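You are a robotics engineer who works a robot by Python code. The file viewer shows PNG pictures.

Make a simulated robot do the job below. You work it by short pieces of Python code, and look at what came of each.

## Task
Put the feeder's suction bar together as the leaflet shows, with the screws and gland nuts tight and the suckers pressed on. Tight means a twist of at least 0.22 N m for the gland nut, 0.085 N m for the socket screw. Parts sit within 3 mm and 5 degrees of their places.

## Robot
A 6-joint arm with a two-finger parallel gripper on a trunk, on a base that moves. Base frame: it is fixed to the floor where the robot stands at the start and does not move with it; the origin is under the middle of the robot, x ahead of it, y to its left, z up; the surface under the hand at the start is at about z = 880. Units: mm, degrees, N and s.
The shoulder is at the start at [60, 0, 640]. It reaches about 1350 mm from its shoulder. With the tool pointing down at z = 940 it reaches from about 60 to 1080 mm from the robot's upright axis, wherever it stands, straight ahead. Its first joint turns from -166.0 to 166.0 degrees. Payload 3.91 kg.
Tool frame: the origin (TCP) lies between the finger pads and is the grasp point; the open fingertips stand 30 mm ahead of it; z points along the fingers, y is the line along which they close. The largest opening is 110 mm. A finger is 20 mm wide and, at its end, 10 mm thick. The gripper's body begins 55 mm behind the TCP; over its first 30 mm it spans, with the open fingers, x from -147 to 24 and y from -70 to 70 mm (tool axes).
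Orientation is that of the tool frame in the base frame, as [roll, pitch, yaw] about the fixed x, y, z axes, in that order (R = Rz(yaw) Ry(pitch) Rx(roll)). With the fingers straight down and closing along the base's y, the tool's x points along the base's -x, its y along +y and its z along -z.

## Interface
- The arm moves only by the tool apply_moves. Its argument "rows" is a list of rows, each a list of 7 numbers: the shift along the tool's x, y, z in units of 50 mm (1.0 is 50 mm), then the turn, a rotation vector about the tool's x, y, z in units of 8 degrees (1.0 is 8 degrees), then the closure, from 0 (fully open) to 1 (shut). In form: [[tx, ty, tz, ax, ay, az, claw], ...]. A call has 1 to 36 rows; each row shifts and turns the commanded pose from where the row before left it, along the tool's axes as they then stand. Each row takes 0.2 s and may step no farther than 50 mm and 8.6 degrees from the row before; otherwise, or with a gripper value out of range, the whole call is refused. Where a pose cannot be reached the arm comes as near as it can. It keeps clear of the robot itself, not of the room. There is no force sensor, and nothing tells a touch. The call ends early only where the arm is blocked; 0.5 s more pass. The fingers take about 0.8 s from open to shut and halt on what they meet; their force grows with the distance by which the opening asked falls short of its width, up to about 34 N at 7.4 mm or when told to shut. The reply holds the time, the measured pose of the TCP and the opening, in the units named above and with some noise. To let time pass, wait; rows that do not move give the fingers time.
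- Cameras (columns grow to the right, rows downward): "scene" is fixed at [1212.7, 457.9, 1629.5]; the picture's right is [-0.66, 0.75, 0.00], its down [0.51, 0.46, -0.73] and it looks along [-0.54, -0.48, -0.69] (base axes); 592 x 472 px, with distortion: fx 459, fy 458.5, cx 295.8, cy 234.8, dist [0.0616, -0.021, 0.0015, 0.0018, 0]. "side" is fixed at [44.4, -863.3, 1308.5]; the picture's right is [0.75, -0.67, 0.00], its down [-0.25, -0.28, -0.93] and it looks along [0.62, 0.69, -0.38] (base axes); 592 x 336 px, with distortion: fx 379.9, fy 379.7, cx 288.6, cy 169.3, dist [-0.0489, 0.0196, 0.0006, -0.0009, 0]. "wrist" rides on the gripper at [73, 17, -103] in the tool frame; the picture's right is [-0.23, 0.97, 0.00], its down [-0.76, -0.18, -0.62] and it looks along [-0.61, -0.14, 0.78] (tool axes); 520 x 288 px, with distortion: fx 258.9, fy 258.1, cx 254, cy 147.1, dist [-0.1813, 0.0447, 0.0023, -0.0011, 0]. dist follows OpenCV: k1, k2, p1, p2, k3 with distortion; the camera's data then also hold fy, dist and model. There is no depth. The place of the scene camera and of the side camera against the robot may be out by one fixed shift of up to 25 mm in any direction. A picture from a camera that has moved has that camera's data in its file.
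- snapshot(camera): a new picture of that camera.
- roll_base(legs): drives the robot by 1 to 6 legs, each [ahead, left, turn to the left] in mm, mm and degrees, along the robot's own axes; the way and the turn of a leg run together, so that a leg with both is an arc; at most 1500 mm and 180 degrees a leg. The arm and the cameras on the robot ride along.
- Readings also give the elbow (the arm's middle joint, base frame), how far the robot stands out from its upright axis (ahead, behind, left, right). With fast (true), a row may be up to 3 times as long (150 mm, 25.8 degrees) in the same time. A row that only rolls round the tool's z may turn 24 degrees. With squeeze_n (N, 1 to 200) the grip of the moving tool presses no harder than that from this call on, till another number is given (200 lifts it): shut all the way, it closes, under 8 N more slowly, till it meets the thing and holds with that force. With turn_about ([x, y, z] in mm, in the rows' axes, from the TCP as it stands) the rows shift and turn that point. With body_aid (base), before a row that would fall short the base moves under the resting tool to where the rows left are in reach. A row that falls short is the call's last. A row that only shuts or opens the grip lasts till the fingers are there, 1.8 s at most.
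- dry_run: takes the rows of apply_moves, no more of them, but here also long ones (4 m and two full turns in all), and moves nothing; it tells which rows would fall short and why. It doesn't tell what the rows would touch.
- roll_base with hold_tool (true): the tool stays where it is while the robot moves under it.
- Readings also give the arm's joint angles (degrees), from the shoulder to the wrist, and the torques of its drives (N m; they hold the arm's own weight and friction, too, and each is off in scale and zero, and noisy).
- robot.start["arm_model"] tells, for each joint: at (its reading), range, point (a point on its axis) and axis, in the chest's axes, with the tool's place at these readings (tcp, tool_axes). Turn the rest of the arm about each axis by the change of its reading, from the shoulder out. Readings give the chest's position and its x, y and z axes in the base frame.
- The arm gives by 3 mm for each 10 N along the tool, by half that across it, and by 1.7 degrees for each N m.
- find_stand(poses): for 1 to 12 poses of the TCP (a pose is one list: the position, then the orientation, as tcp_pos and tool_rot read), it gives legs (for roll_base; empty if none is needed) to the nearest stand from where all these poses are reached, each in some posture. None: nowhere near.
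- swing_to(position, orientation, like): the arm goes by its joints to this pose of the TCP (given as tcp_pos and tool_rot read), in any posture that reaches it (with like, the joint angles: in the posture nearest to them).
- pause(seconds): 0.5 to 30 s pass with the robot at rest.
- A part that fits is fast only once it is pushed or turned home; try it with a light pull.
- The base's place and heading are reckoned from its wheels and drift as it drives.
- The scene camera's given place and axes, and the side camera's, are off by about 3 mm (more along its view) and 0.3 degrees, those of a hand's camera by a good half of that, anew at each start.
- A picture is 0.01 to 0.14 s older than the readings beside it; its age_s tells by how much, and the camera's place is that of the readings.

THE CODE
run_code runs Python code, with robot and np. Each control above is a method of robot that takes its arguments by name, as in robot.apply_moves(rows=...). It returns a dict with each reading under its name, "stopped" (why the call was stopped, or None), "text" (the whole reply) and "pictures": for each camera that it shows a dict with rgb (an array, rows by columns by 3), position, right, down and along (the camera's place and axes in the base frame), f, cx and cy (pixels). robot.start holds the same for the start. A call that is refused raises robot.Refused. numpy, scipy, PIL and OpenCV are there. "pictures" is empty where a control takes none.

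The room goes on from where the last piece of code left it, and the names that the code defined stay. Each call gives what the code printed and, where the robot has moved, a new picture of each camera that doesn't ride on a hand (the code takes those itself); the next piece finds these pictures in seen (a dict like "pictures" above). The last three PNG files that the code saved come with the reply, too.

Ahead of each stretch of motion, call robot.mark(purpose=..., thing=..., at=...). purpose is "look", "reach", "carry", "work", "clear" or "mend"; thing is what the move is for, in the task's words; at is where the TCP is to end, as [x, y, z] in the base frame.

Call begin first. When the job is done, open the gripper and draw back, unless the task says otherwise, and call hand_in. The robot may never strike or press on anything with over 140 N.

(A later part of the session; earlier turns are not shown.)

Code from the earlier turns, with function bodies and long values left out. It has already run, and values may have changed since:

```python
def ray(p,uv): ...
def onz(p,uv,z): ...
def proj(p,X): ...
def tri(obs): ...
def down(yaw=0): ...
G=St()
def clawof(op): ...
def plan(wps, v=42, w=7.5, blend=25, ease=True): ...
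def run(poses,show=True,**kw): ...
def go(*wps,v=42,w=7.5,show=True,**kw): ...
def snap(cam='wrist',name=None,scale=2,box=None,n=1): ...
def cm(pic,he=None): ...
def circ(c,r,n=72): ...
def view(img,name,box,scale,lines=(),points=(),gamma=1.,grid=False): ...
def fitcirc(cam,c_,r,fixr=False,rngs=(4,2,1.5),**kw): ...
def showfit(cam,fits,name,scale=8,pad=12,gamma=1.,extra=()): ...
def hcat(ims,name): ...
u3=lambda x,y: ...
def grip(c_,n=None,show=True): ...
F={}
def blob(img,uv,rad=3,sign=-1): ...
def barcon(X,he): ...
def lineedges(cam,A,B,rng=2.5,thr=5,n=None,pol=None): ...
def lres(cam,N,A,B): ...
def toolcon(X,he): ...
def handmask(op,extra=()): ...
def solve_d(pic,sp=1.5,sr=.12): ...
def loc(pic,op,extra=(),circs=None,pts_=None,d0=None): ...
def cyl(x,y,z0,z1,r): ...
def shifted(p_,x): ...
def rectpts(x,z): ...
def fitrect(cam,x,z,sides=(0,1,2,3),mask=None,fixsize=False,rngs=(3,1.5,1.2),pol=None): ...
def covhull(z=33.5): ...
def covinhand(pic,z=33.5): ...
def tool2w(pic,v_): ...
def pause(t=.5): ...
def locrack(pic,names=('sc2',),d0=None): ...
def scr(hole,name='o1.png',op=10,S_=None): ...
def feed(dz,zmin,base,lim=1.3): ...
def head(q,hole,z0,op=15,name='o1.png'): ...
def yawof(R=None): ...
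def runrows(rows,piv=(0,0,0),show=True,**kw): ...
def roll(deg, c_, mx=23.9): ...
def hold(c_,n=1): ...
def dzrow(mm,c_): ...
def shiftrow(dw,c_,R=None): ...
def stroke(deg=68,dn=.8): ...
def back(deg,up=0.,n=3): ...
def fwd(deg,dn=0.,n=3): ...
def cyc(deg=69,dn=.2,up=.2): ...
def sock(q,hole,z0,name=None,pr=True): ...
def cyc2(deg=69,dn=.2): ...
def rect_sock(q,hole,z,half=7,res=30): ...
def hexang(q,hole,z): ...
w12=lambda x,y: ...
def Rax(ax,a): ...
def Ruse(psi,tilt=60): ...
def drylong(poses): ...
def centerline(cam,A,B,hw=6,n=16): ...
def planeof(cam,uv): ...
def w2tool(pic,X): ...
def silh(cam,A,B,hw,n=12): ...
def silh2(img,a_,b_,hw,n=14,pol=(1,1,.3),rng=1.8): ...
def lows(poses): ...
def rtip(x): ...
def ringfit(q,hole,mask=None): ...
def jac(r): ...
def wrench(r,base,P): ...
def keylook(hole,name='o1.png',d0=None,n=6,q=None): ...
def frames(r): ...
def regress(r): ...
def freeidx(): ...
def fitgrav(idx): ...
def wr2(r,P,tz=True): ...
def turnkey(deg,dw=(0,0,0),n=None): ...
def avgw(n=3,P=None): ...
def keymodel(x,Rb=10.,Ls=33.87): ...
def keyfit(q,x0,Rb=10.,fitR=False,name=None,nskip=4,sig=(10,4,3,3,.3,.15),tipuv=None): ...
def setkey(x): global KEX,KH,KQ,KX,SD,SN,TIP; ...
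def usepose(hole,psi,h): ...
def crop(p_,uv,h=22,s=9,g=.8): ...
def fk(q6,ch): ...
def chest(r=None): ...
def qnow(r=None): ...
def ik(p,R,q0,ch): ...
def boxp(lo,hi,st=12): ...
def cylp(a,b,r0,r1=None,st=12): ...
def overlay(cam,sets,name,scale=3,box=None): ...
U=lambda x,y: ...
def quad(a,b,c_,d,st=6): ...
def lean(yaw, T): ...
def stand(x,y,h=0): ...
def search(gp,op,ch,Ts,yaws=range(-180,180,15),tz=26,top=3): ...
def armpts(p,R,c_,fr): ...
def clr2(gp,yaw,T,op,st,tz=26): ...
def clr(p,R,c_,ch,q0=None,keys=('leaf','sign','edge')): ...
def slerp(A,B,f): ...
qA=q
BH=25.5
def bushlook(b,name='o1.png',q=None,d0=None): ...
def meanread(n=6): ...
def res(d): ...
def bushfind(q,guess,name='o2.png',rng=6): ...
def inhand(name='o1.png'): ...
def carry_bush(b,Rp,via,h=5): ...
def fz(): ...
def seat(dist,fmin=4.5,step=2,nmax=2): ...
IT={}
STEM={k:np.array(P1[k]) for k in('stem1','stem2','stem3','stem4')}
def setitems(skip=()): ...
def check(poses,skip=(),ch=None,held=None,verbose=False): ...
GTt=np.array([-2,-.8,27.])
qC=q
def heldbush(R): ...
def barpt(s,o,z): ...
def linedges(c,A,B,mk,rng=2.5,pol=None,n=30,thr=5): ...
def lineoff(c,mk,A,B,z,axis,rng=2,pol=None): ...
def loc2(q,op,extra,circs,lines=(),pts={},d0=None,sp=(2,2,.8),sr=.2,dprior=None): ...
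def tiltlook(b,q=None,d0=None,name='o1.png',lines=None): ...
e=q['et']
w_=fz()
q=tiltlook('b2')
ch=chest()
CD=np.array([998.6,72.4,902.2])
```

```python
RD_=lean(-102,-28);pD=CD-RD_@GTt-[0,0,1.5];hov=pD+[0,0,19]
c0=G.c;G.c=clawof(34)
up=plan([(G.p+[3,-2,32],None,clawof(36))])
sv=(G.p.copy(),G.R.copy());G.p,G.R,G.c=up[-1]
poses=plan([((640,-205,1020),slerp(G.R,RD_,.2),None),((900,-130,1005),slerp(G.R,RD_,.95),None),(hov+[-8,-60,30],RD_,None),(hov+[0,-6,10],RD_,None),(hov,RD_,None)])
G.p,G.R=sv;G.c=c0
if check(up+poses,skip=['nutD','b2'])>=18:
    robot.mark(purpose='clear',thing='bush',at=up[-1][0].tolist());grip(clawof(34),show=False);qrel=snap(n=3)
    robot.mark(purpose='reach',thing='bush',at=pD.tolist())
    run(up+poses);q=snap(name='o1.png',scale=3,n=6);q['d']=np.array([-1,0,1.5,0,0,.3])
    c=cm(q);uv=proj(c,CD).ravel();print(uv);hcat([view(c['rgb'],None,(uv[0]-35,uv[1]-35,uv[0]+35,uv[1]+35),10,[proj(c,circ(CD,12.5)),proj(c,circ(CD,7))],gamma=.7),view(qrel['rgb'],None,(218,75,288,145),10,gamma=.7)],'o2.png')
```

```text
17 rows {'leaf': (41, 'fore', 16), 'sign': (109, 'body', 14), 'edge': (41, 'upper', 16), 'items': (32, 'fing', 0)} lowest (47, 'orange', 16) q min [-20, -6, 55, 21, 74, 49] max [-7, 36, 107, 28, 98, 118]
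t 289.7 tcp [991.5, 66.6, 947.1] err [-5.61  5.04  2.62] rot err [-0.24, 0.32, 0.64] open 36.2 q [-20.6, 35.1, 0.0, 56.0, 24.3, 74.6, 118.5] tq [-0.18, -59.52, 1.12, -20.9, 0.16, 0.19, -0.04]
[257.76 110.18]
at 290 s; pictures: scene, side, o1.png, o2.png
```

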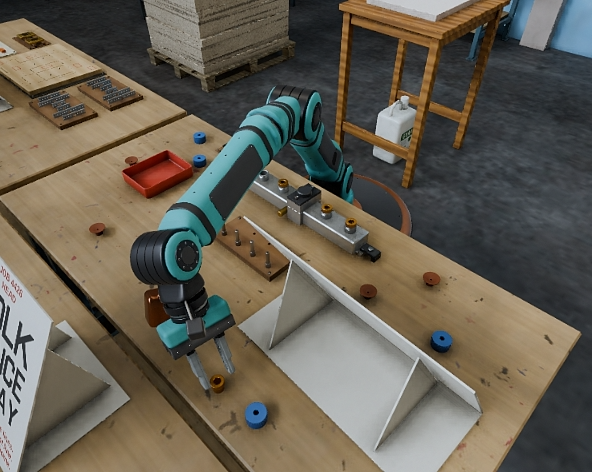

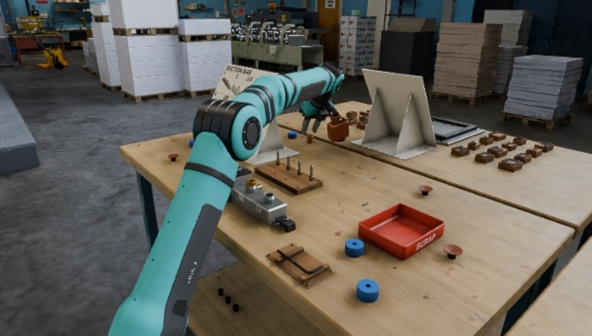

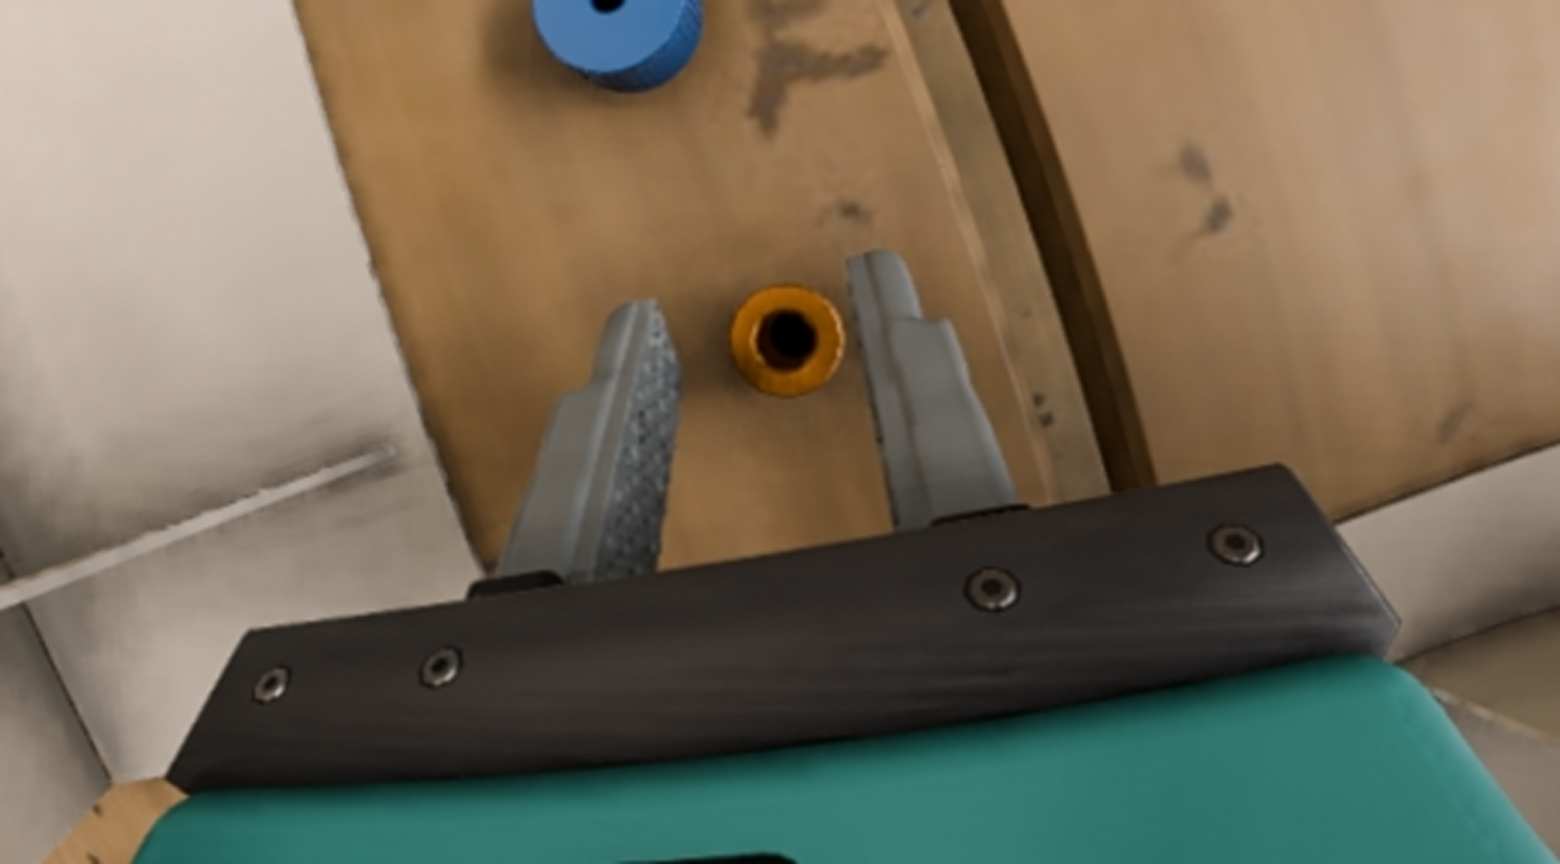

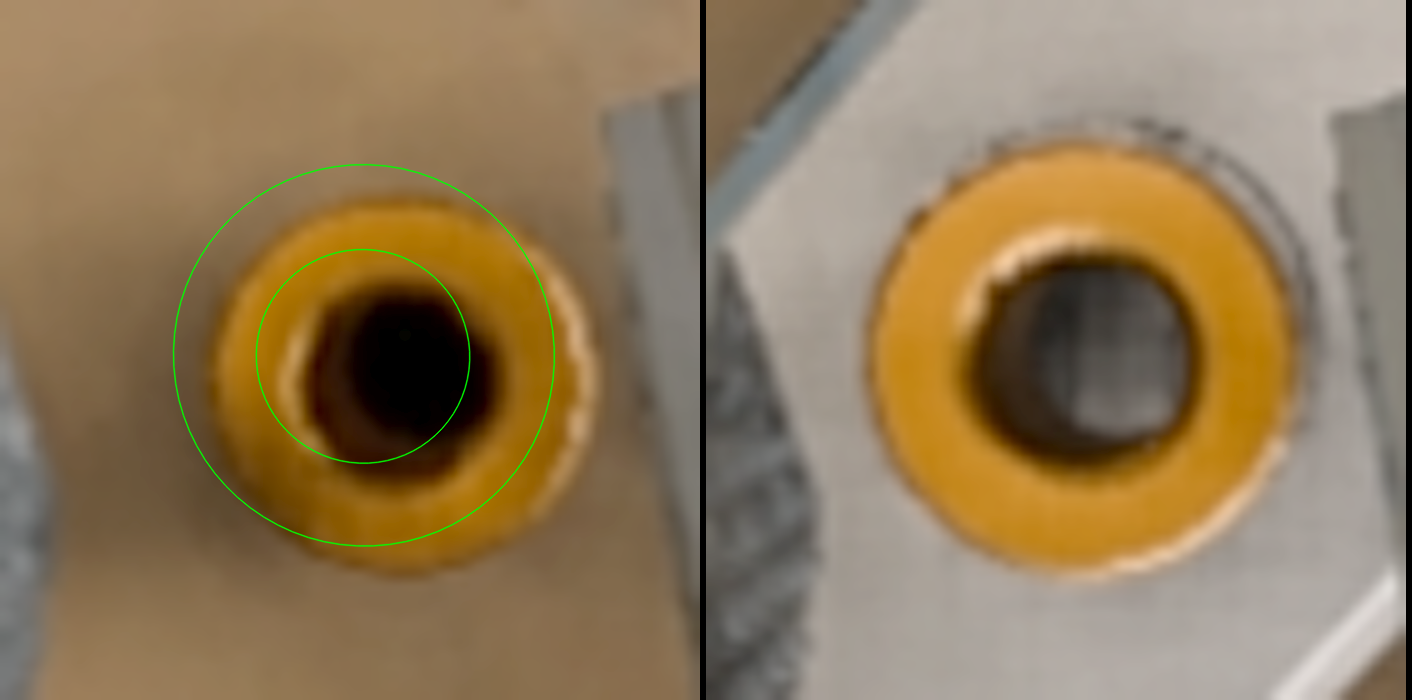

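```python
g=onz(c,U(788,340),902.2);fo=fitcirc(c,g,12.4,pol=(-.5,0,1),rngs=(3,2,1.5));fi=fitcirc(c,g,6.9,pol=(1,1,1),rngs=(2,1.5));print(fo['c'],fo['r'],fi['c'],fi['r'])
qD=q;print('blue4',onz(c,U(606,2),898))
ctr=(fo['c']+fi['c'])/2;GT=GTt.copy();pg=ctr-G.R@GT-q['d'][:3];print(pg-G.p)
if np.abs((pg-G.p)[:2]).max()<4:
    go((pg,None,clawof(33)));print(fz());grip(1,25);print(fz())
    q1=snap(n=4);q1['d']=q['d'].copy();c=cm(q1);top=tool2w(q1,GT)
    fo=fitcirc(c,top,12.4,pol=(-.5,0,1),rngs=(3,2,1.5));fi=fitcirc(c,top,6.9,pol=(1,1,1),rngs=(3,2,1.5));print(w2tool(q1,fo['c']),w2tool(q1,fi['c']));showfit(c,[fo,fi],'o1.png',10,20,.7)
```

```text
[999.57  69.89 902.2 ] 12.225483243177552 [1000.28   69.77  902.2 ] 6.835984072277749
blue4 [993.18 156.36 898.  ]
[  2.33  -2.57 -19.  ]
t 290.4 tcp [993.0, 62.0, 925.3] err [-6.44  3.01 -0.18] rot err [0.23, 0.13, 0.59] open 33.5 q [-20.4, 34.9, 0.0, 58.5, 24.9, 72.3, 117.1] tq [-0.1, -58.63, 0.79, -20.87, 0.05, 0.23, 0.0]
[-0.05 -0.02  0.64  0.04]
t 291.3 tcp [993.0, 61.9, 925.4] err [-6.44  2.91 -0.08] rot err [-0.04, 0.28, 0.64] open 23.3 q [-20.4, 35.0, 0.0, 58.3, 24.8, 72.5, 117.3] tq [0.12, -60.63, 0.68, -20.78, 0.06, 0.14, -0.02]
[-0.1   0.31 -0.29  0.03]
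[-2.09 -0.75 26.95] [-1.94 -0.23 27.03]
  c [999.9   69.73 902.2 ] r 12.53 rms 0.30 n 91
  c [1000.44   69.78  902.2 ] r 6.80 rms 0.16 n 53
at 291 s; pictures: scene, side, o1.png
```

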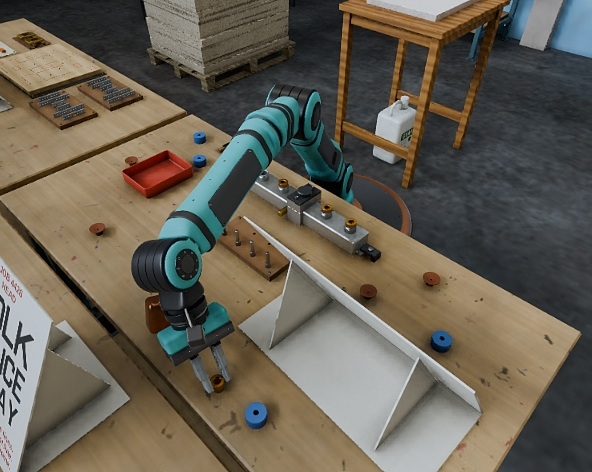

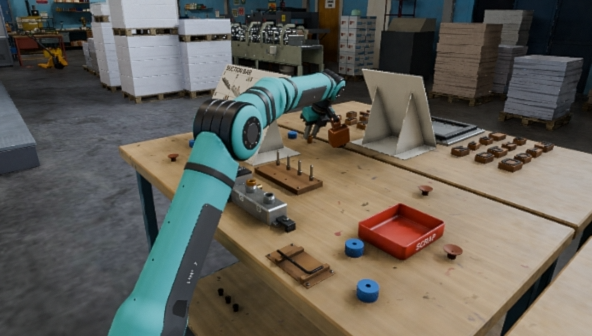

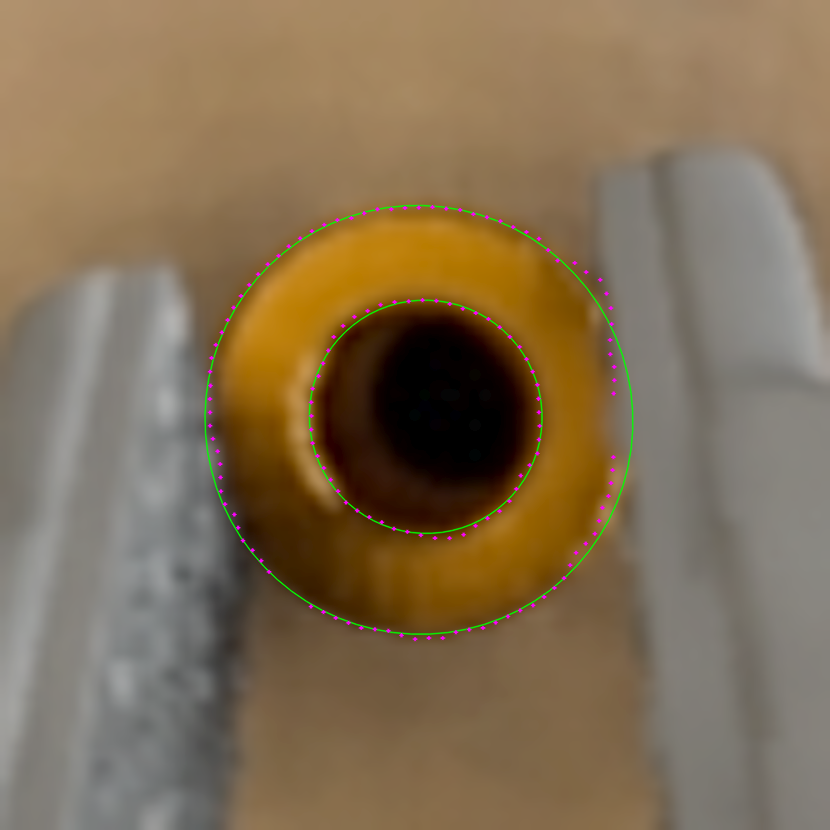

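```python
GT=np.array([-2.5,-.6,26.1]);LM=['b1','u2','u3','u4','b1f','b2f','b3f','b4f','r1','r2','db','dt']
DB=np.array([-.7,.2,.3]);Rp=lean(-45,-28);B=F['b1']['c'];ph=B+[0,0,5+BH]-Rp@GT-DB
poses=plan([(G.p+[0,-5,20],None,None),(G.p+[-12,-75,55],None,None),((890,-140,1000),None,None),(ph+[30,10,26],Rp,None),(ph+[0,0,8],Rp,None),(ph,Rp,None)])
check([(ph-[0,0,23],Rp,clawof(34))],skip=['nutD','b1'])
if check(poses,skip=['nutD','b1'],held=heldbush(G.R))>=14:
    robot.mark(purpose='carry',thing='bush',at=(ph-[0,0,22]).tolist());IT.pop('nutD')
    r=run(poses);print(fz());q=snap(name='o2.png',scale=3,n=5)
    LINES=[(barpt(-172,27.3,915),barpt(-28,27.3,915)),(barpt(-172,-27.2,915),barpt(-28,-27.2,915))]
    q=tiltlook('b1',q,[*DB,-.1,.1,.15])
```

```text
1 rows {'items': (14, 'fing', 0)} lowest (68, 'orange', 0) q min [-2, -8, 112, 20, 96, 45] max [-2, -8, 112, 20, 96, 45]
17 rows {'leaf': (49, 'fore', 0), 'sign': (106, 'body', 1), 'edge': (41, 'upper', 0), 'items': (37, 'fing', 16), 'held': (21, '', 16)} lowest (49, 'orange', 0) q min [-20, -8, 56, 20, 74, 46] max [-2, 35, 110, 28, 99, 118]
t 295.8 tcp [538.7, -272.9, 992.2] err [-2.95 -1.82  3.61] rot err [0.02, 0.4, 0.34] open 23.3 q [-1.9, -8.4, 0.0, 109.4, 20.3, 98.8, 46.2] tq [-0.62, -13.74, 0.54, -20.68, 0.2, 0.76, -0.02]
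[-0.12 -0.28 -0.84  0.02]
loc2 125 d [-1.34 -0.48  0.7  -0.19 -0.26  0.18] tcp [ 540.3  -271.56  989.29] cost 42 ['u2', 'b2f', 'L', 'L', 'rh1', 'rh2']
outer [-1.67 -0.83 26.54] 12.20 bore [-2.16 -0.28 26.28] top-boss [-0.99 -0.28 30.85]
at 296 s; pictures: scene, side, o2.png, o1.png
```

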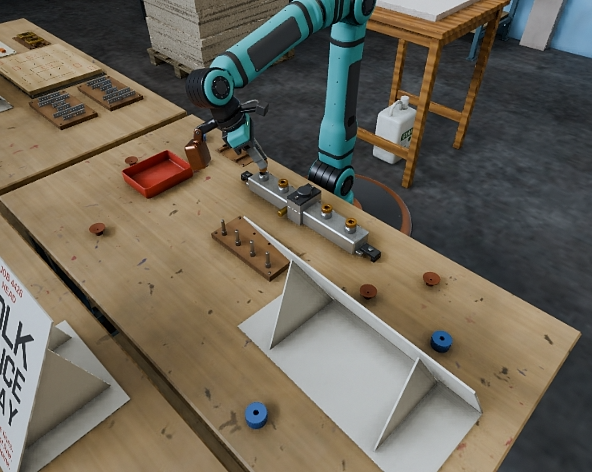

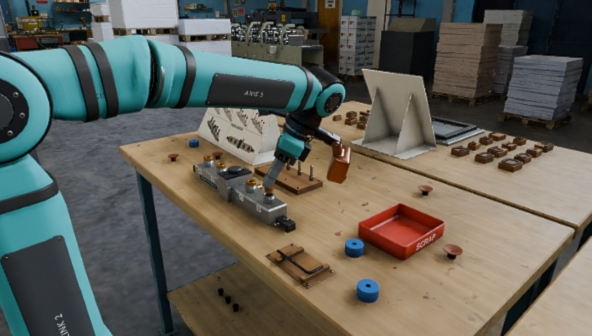

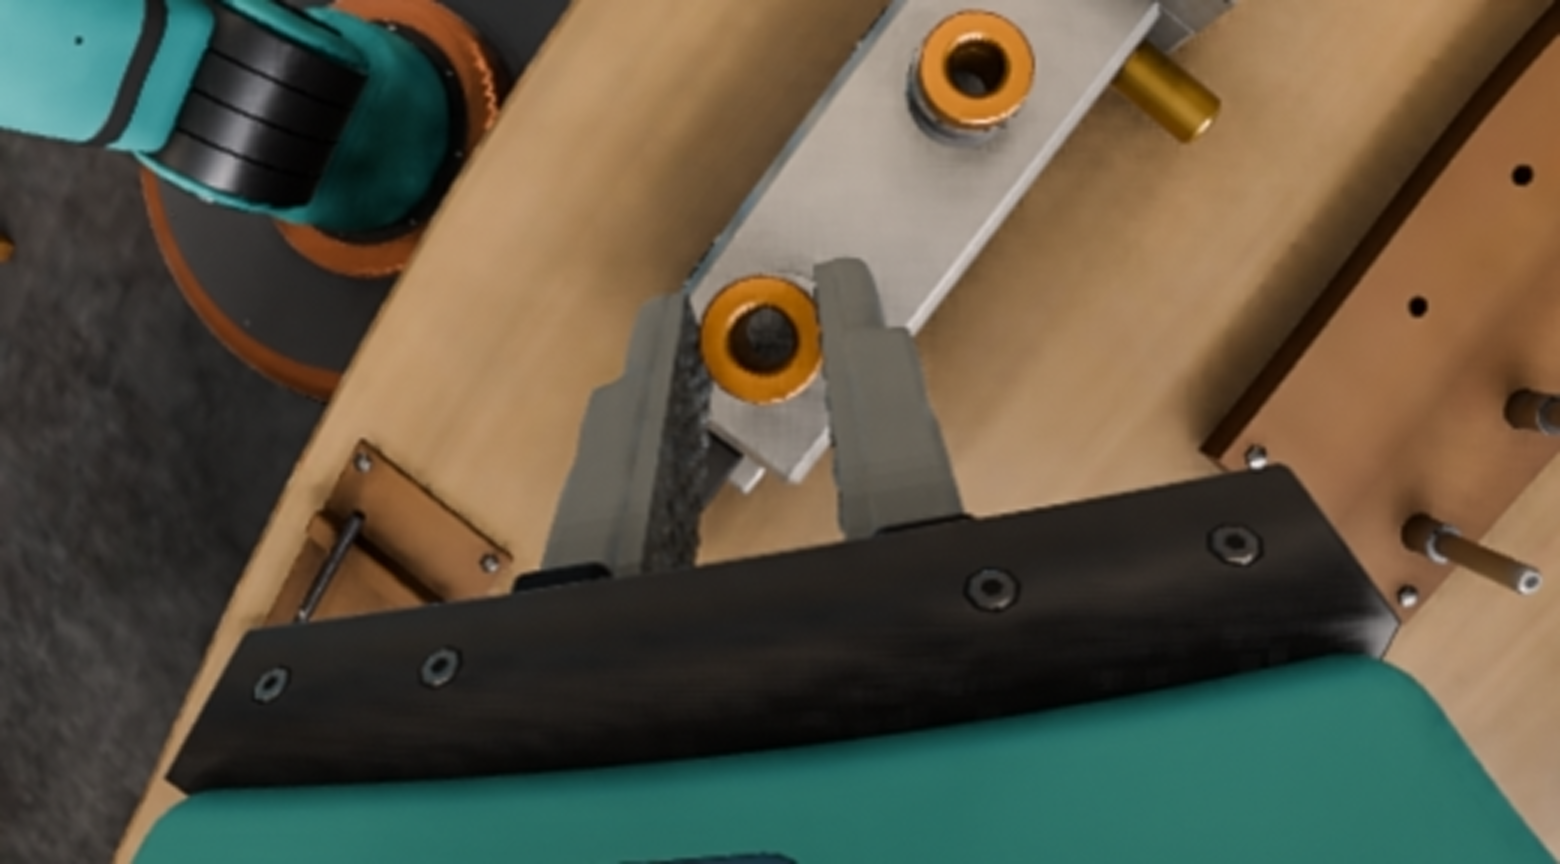

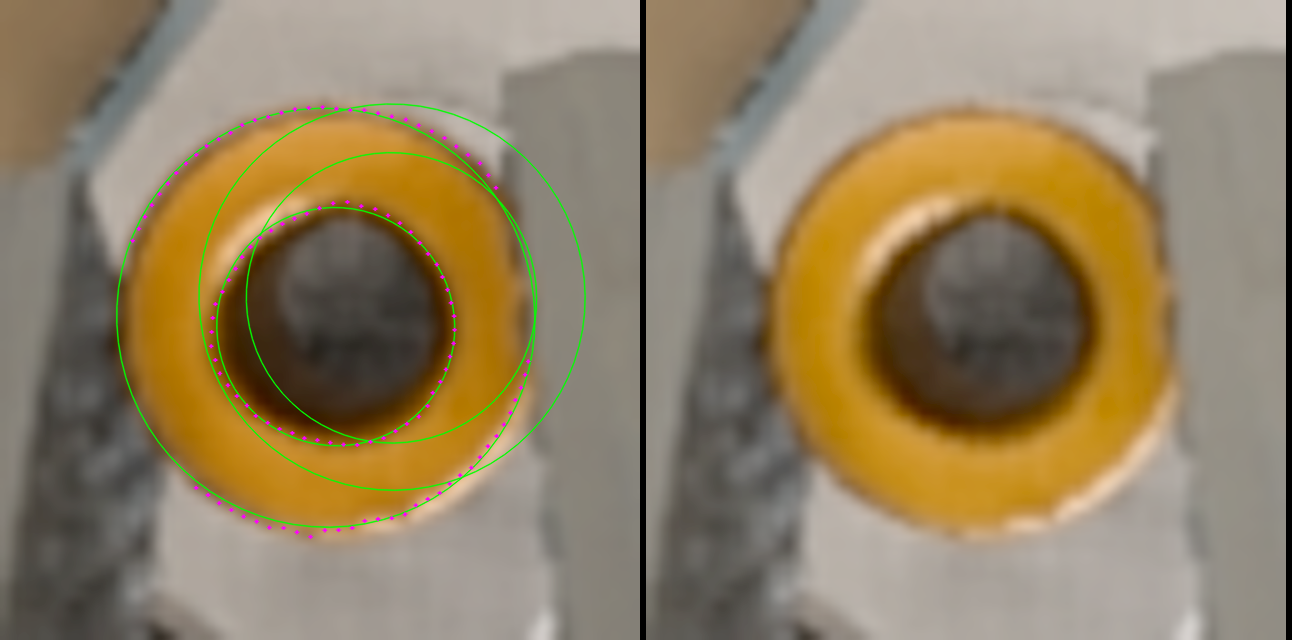

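```python
GT=np.array([-1.9,-.55,26.4])
go((G.p+[.9,.3,-3.5],None,None));q=tiltlook('b1',name=None);e=q['et']
if np.hypot(*e[:2])<1.2:
    go((G.p+[-.7*e[0],-.7*e[1],-(e[2]-BH)-3.5],None,None));w_=fz();print(w_);q=tiltlook('b1')
```

```text
t 296.3 tcp [539.9, -273.0, 988.1] err [-2.65 -2.22  3.01] rot err [0.02, 0.4, 0.34] open 23.3 q [-1.9, -8.2, 0.0, 109.6, 20.3, 98.5, 46.1] tq [-0.79, -13.75, 0.98, -20.24, 0.17, 0.78, 0.01]
loc2 126 d [-1.18 -0.52  1.15 -0.19 -0.27  0.18] tcp [ 541.37 -271.3   986.24] cost 41 ['u2', 'b2f', 'L', 'L', 'rh1', 'rh2']
outer [-1.69 -0.85 26.51] 12.20 bore [-2.15 -0.26 26.27] top-boss [ 0.08 -0.03 27.8 ]
t 297.2 tcp [539.4, -272.3, 982.9] err [-3.09 -1.54  3.61] rot err [0.23, 0.48, 0.19] open 23.3 q [-1.9, -8.2, 0.0, 110.2, 20.3, 97.9, 45.9] tq [0.09, -13.31, 0.72, -19.78, 0.16, 0.92, -0.01]
[ 0.91 -0.35  0.32  0.04]
loc2 127 d [-0.99 -0.24  0.87 -0.23 -0.2   0.36] tcp [ 541.5  -271.    980.15] cost 35 ['u2', 'b2f', 'L', 'L', 'rh1']
outer [-1.61 -0.78 26.55] 12.17 bore [-2.11 -0.24 26.29] top-boss [ 0.15  0.31 21.72]
at 297 s; pictures: scene, side, o1.png
```

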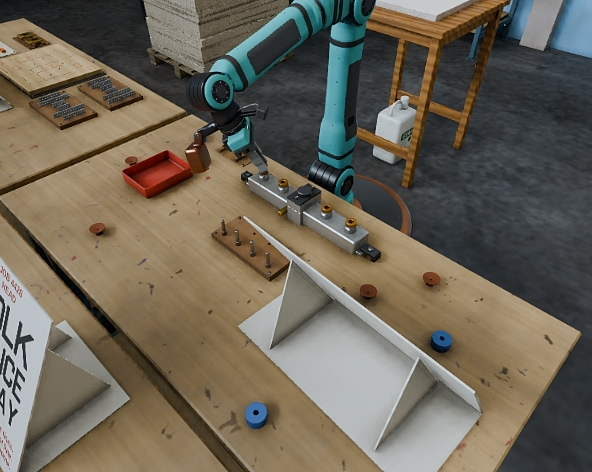

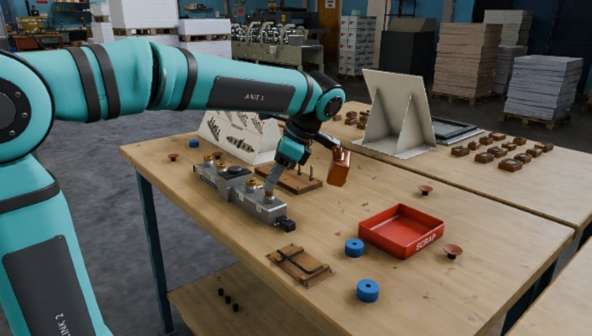

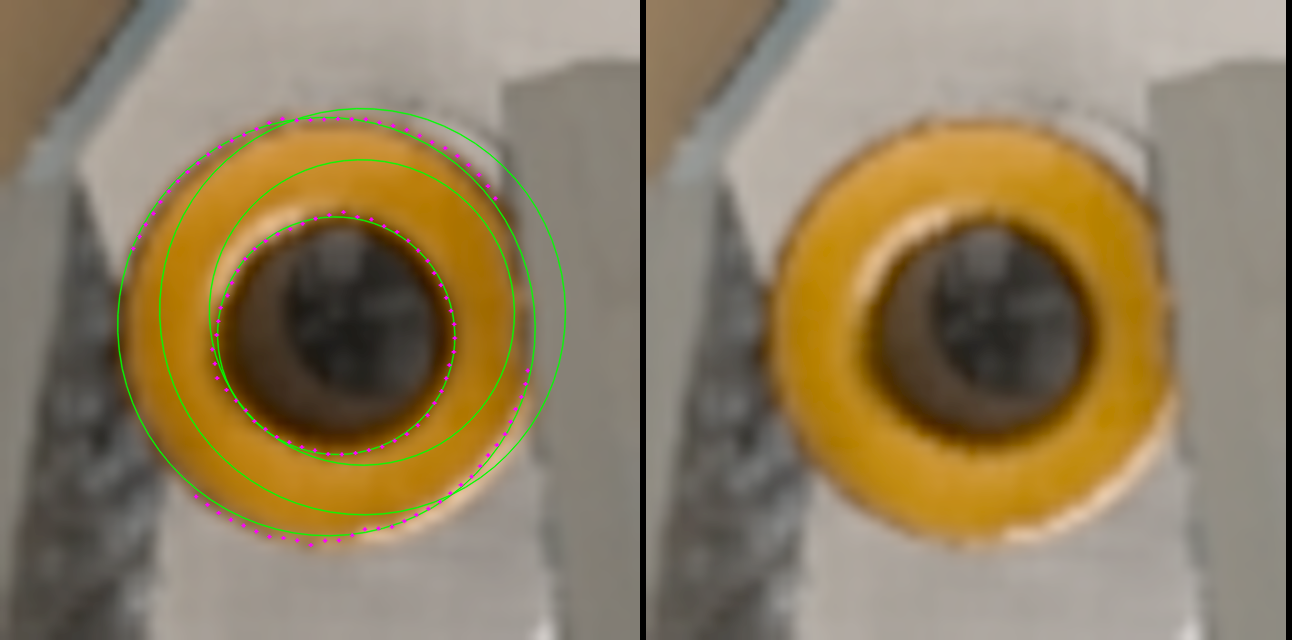

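```python
robot.mark(purpose='work',thing='bush',at=(G.p-[0,0,15]).tolist())
w_=seat(14.5,fmin=2.5,step=1.5)
q=tiltlook('b1',name=None)
if q['et'][2]<11:
    robot.mark(purpose='clear',thing='bush',at=(G.p+[0,0,30]).tolist());grip(clawof(34),show=False);qrel=snap(n=3)
    S1=np.array([731.2,-203.5,935.3]);Rg=down(-12);hov=S1+[0,0,43]
    poses=plan([(G.p+[3,-2,30],None,clawof(35)),((630,-240,1018),slerp(G.R,Rg,.6),clawof(26)),(hov+[-12,-3,14],Rg,clawof(22)),(hov,Rg,None)])
    if check(poses,skip=['b1'])>=8:
        robot.mark(purpose='reach',thing='stem',at=(S1+[0,0,17]).tolist());run(poses);q=snap(name='o1.png',scale=3,n=6)
        q['d']=np.array([-1,0,1,0,0,.3]);c=cm(q);uv=proj(c,S1).ravel()
        hcat([view(c['rgb'],None,(uv[0]-25,uv[1]-45,uv[0]+25,uv[1]+20),12,gamma=.7),view(qrel['rgb'],None,(218,75,288,145),10,gamma=.7)],'o2.png')
```

```text
t 298.0 tcp [538.7, -272.2, 969.9] err [-3.79 -1.44  5.11] rot err [0.3, 0.55, 0.39] open 23.2 q [-1.9, -8.0, 0.0, 111.5, 20.3, 96.6, 45.4] tq [0.67, -12.18, 0.74, -17.73, -0.85, 0.2, 0.09]
[-0.61  2.53  5.11  0.12]
loc2 128 d [-1.25  0.08  1.49 -0.16 -0.23  0.33] tcp [ 541.24 -270.68  966.27] cost 36 ['u2', 'b2f', 'L', 'L', 'rh1']
outer [-1.64 -0.9  26.53] 12.22 bore [-2.21 -0.27 26.24] top-boss [-0.09  0.55  7.85]
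8 rows {'items': (12, 'fing', 7)} lowest (90, 'orange', 0) q min [-13, -8, 94, 0, 81, 25] max [-2, 5, 109, 20, 98, 46]
t 300.7 tcp [726.0, -202.2, 983.0] err [-5.2  1.3  4.7] rot err [-0.04, 0.31, 0.6] open 21.8 q [-13.8, 4.6, 0.0, 94.0, 0.0, 81.5, 25.3] tq [-0.63, -29.05, 0.49, -20.2, -0.43, 0.33, 0.0]
at 301 s; pictures: scene, side, o1.png, o2.png
```

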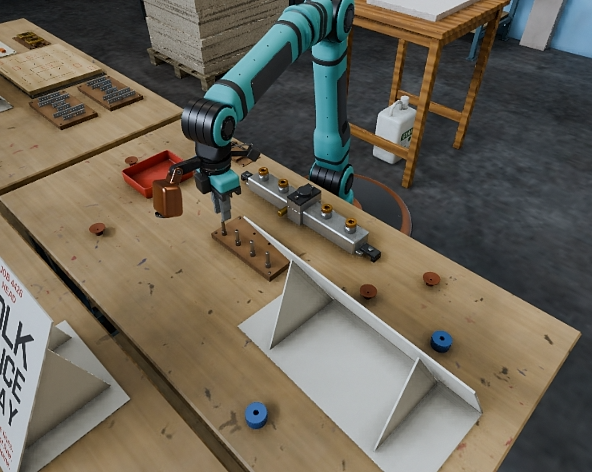

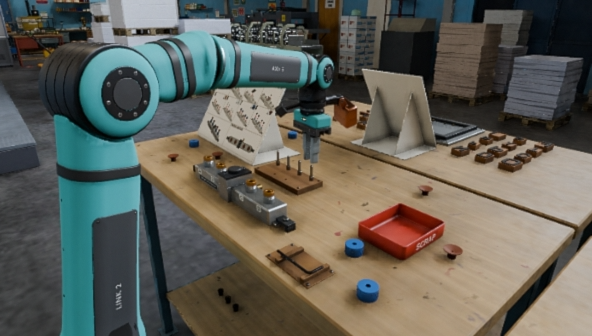

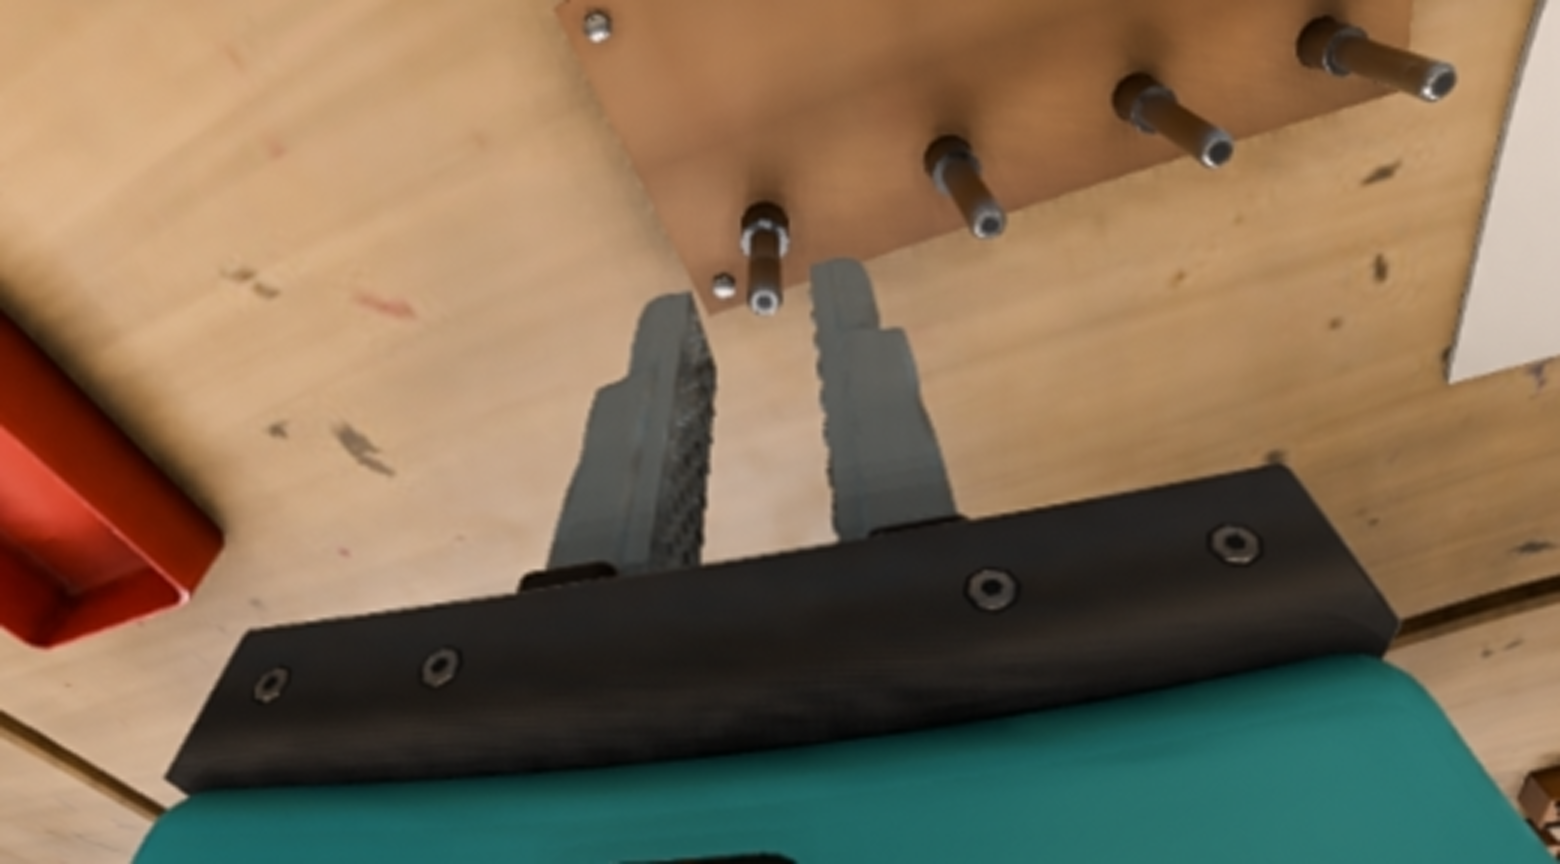

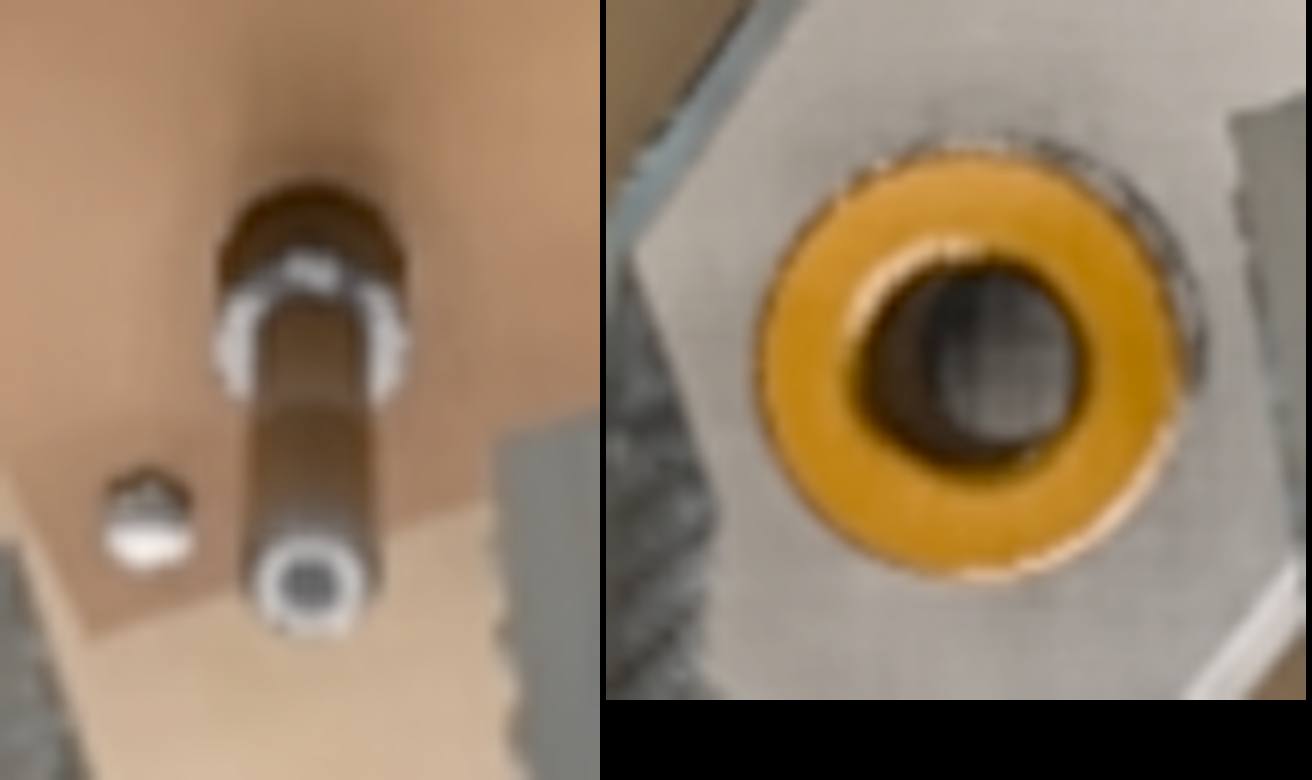

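```python
q['d']=np.array([-1.5,0,1.7,0,0,.3]);c=cm(q);qS=q
tops=[blob(q['rgb'],U(*v),1.8,-1) for v in[(764,301),(987,223),(1216,150),(1439,82)]];print(tops)
for zr in(890.7,892.7):
  for k,uv,fu in zip(STEM,tops,[(765,225),(949,160),(1139,99),(1325,47)]):
    ff=fitcirc(c,onz(c,U(*fu),zr),6.6,pol=(1,1,1),arc=(0,80),rngs=(3,2,1.5))
    o_,d_=ray(c,uv);t=((ff['c']-o_)[:2]@d_[:2])/(d_[:2]@d_[:2]);X=o_+d_*t
    print(zr,k,'foot',ff['c'],'r %.2f'%ff['r'],'top',X,'miss %.2f'%np.linalg.norm((X-ff['c'])[:2]))
# second view for the tops
cC=cm(qC);print(tri([(cC,blob(qC['rgb'],U(428,406),1.8,-1)),(c,tops[3])]))
qA['d']=np.array([0,-.5,0,0,0,0.]);print(tri([(cm(qA),blob(qA['rgb'],U(1459,132),1.8,-1)),(c,tops[0])]))
print(tri([(cm(G.pics[125]),blob(G.pics[125]['rgb'],U(1529,581),1.5,-1)),(c,tops[0])]))
X=onz(c,tops[0],935.3)
for z in(903,905,907):
    fs=fitcirc(c,[*X[:2],z],6.2,pol=(0,0,-1),rngs=(2,1.5),arc=(0,110));print(z,fs['c'],fs['r'])
m_,wd,E=silh2(q['rgb'],(254.5,89),(254.3,95),5.2,pol=(1,1,1));print(wd.mean(),wd.mean()*np.linalg.norm(X-[0,0,8]-c['position'])/259)
```

```text
[array([254.4 , 100.39]), array([329.41,  74.94]), array([405.71,  51.22]), array([480.17,  28.65])]
890.7 stem1 foot [ 733.52 -204.6   890.7 ] r 6.11 top [ 733.47 -204.72  934.7 ] miss 0.13
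890.7 stem2 foot [ 736.41 -154.95  890.7 ] r 6.32 top [ 736.45 -155.1   934.14] miss 0.16
890.7 stem3 foot [ 738.84 -105.24  890.7 ] r 6.25 top [ 739.17 -105.63  934.49] miss 0.51
890.7 stem4 foot [741.67 -55.3  890.7 ] r 6.46 top [741.96 -55.51 934.2 ] miss 0.36
892.7 stem1 foot [ 732.76 -204.27  892.7 ] r 6.04 top [ 732.71 -204.37  936.25] miss 0.12
892.7 stem2 foot [ 735.6 -155.1  892.7] r 6.23 top [ 735.64 -155.28  935.73] miss 0.18
892.7 stem3 foot [ 738.04 -105.93  892.7 ] r 6.19 top [ 738.36 -106.31  936.03] miss 0.51
892.7 stem4 foot [740.81 -56.53 892.7 ] r 6.38 top [741.11 -56.74 935.78] miss 0.37
(array([740.09, -56.91, 936.94]), [0.79, 0.79])
(array([ 732.23, -204.22,  937.01]), [0.1, 0.1])
(array([ 731.89, -203.66,  936.72]), [0.76, 0.76])
903 [ 733.33 -204.59  903.  ] 5.650813516351014
905 [ 732.55 -204.24  905.  ] 5.603078478220229
907 [ 731.76 -203.89  907.  ] 5.5376663095099365
11.014285714285725 7.42061050803841
at 301 s; pictures: none, as the robot has not moved
```

```python
STEM={'stem1':np.array([732.55,-204.3,936.5]),'stem2':np.array([735.4,-155.2,936.5]),'stem3':np.array([738.0,-106.1,936.5]),'stem4':np.array([740.7,-56.6,936.5])}
GT=np.array([0,-.8,16.6]);pg=STEM['stem1']-G.R@GT-q['d'][:3];print(pg-G.p)
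go((pg,None,clawof(17)));grip(1,25);print(fz())
q1=snap(n=4);q1['d']=q['d'].copy();c=cm(q1);uv=proj(c,tool2w(q1,GT)).ravel();b_=blob(q1['rgb'],uv,2.2,-1);print(uv,b_,w2tool(q1,onz(c,b_,936.5)))
view(c['rgb'],'o1.png',(uv[0]-25,uv[1]-55,uv[0]+25,uv[1]+15),12,[],[b_],gamma=.7);
```

```text
[  3.02  -0.02 -26.9 ]
t 301.7 tcp [728.6, -201.6, 954.9] err [-5.62  1.92  3.5 ] rot err [-0.04, 0.31, 0.6] open 16.9 q [-13.8, 5.1, 0.0, 96.4, 0.0, 78.6, 25.3] tq [0.34, -29.19, 0.86, -19.99, -0.37, 0.26, -0.06]
t 302.4 tcp [729.5, -202.6, 954.3] err [-4.72  0.92  2.9 ] rot err [0.12, 0.08, 0.6] open 6.5 q [-13.7, 5.1, 0.0, 96.4, 0.1, 78.5, 25.1] tq [-0.44, -28.23, 0.69, -20.17, -0.32, 0.31, 0.01]
[ 0.07 -0.13  1.1   0.02]
[252.2  119.24] [253.37 119.71] [-0.44 -0.25 16.6 ]
at 302 s; pictures: scene, side, o1.png
```

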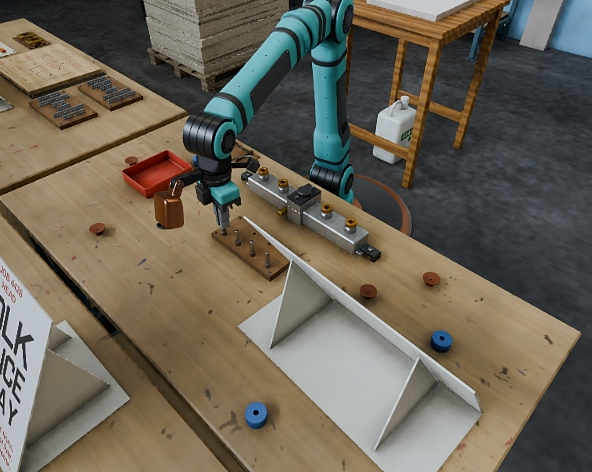

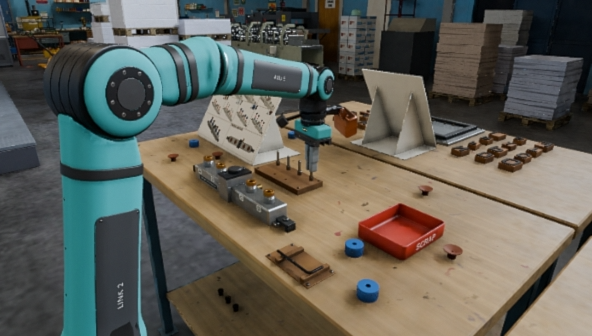

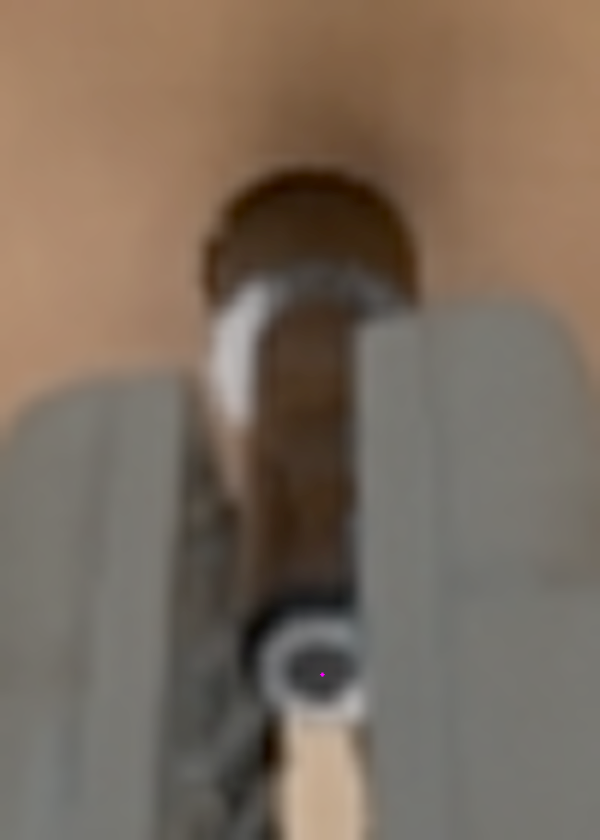

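```python
GT=np.array([-.2,-.5,16.6]);DB=np.array([-1.5,-.3,1.2]);Rp=G.R.copy();B=F['u1']['c'];ph=B+[0,0,4+59]-Rp@GT-DB
IT.pop('stem1')
poses=plan([(G.p+[0,0,22],None,None),(G.p+[-20,-6,62],None,None),(ph+[22,6,12],Rp,None),(ph,Rp,None)])
if check(poses,held=GT+cylp((0,0,0),(0,0,40),6))>=8:
    robot.mark(purpose='carry',thing='stem',at=(ph-[0,0,30]).tolist())
    r=run(poses);print(fz());q=snap(name='o1.png',scale=3,n=6);sd2=snap('side',n=6)
    hcat([view(q['rgb'],None,(225,40,285,135),9,gamma=.7),view(sd2['rgb'],None,(250,140,300,215),11,gamma=.7)],'o2.png')
```

```text
8 rows {'items': (33, 'fing', 0), 'held': (22, '', 0)} lowest (145, 'servo', 0) q min [-13, -15, 93, 0, 80, 24] max [-12, 5, 109, 0, 86, 25]
t 304.5 tcp [530.5, -263.2, 1023.1] err [-4.43  0.52  2.5 ] rot err [0.29, -0.06, 0.6] open 6.5 q [-12.2, -15.2, 0.0, 109.4, 0.2, 85.6, 23.7] tq [-0.73, -6.49, 0.86, -20.84, -0.46, 0.37, -0.05]
[ 0.27  0.43 -0.21 -0.04]
at 304 s; pictures: scene, side, o1.png, o2.png
```

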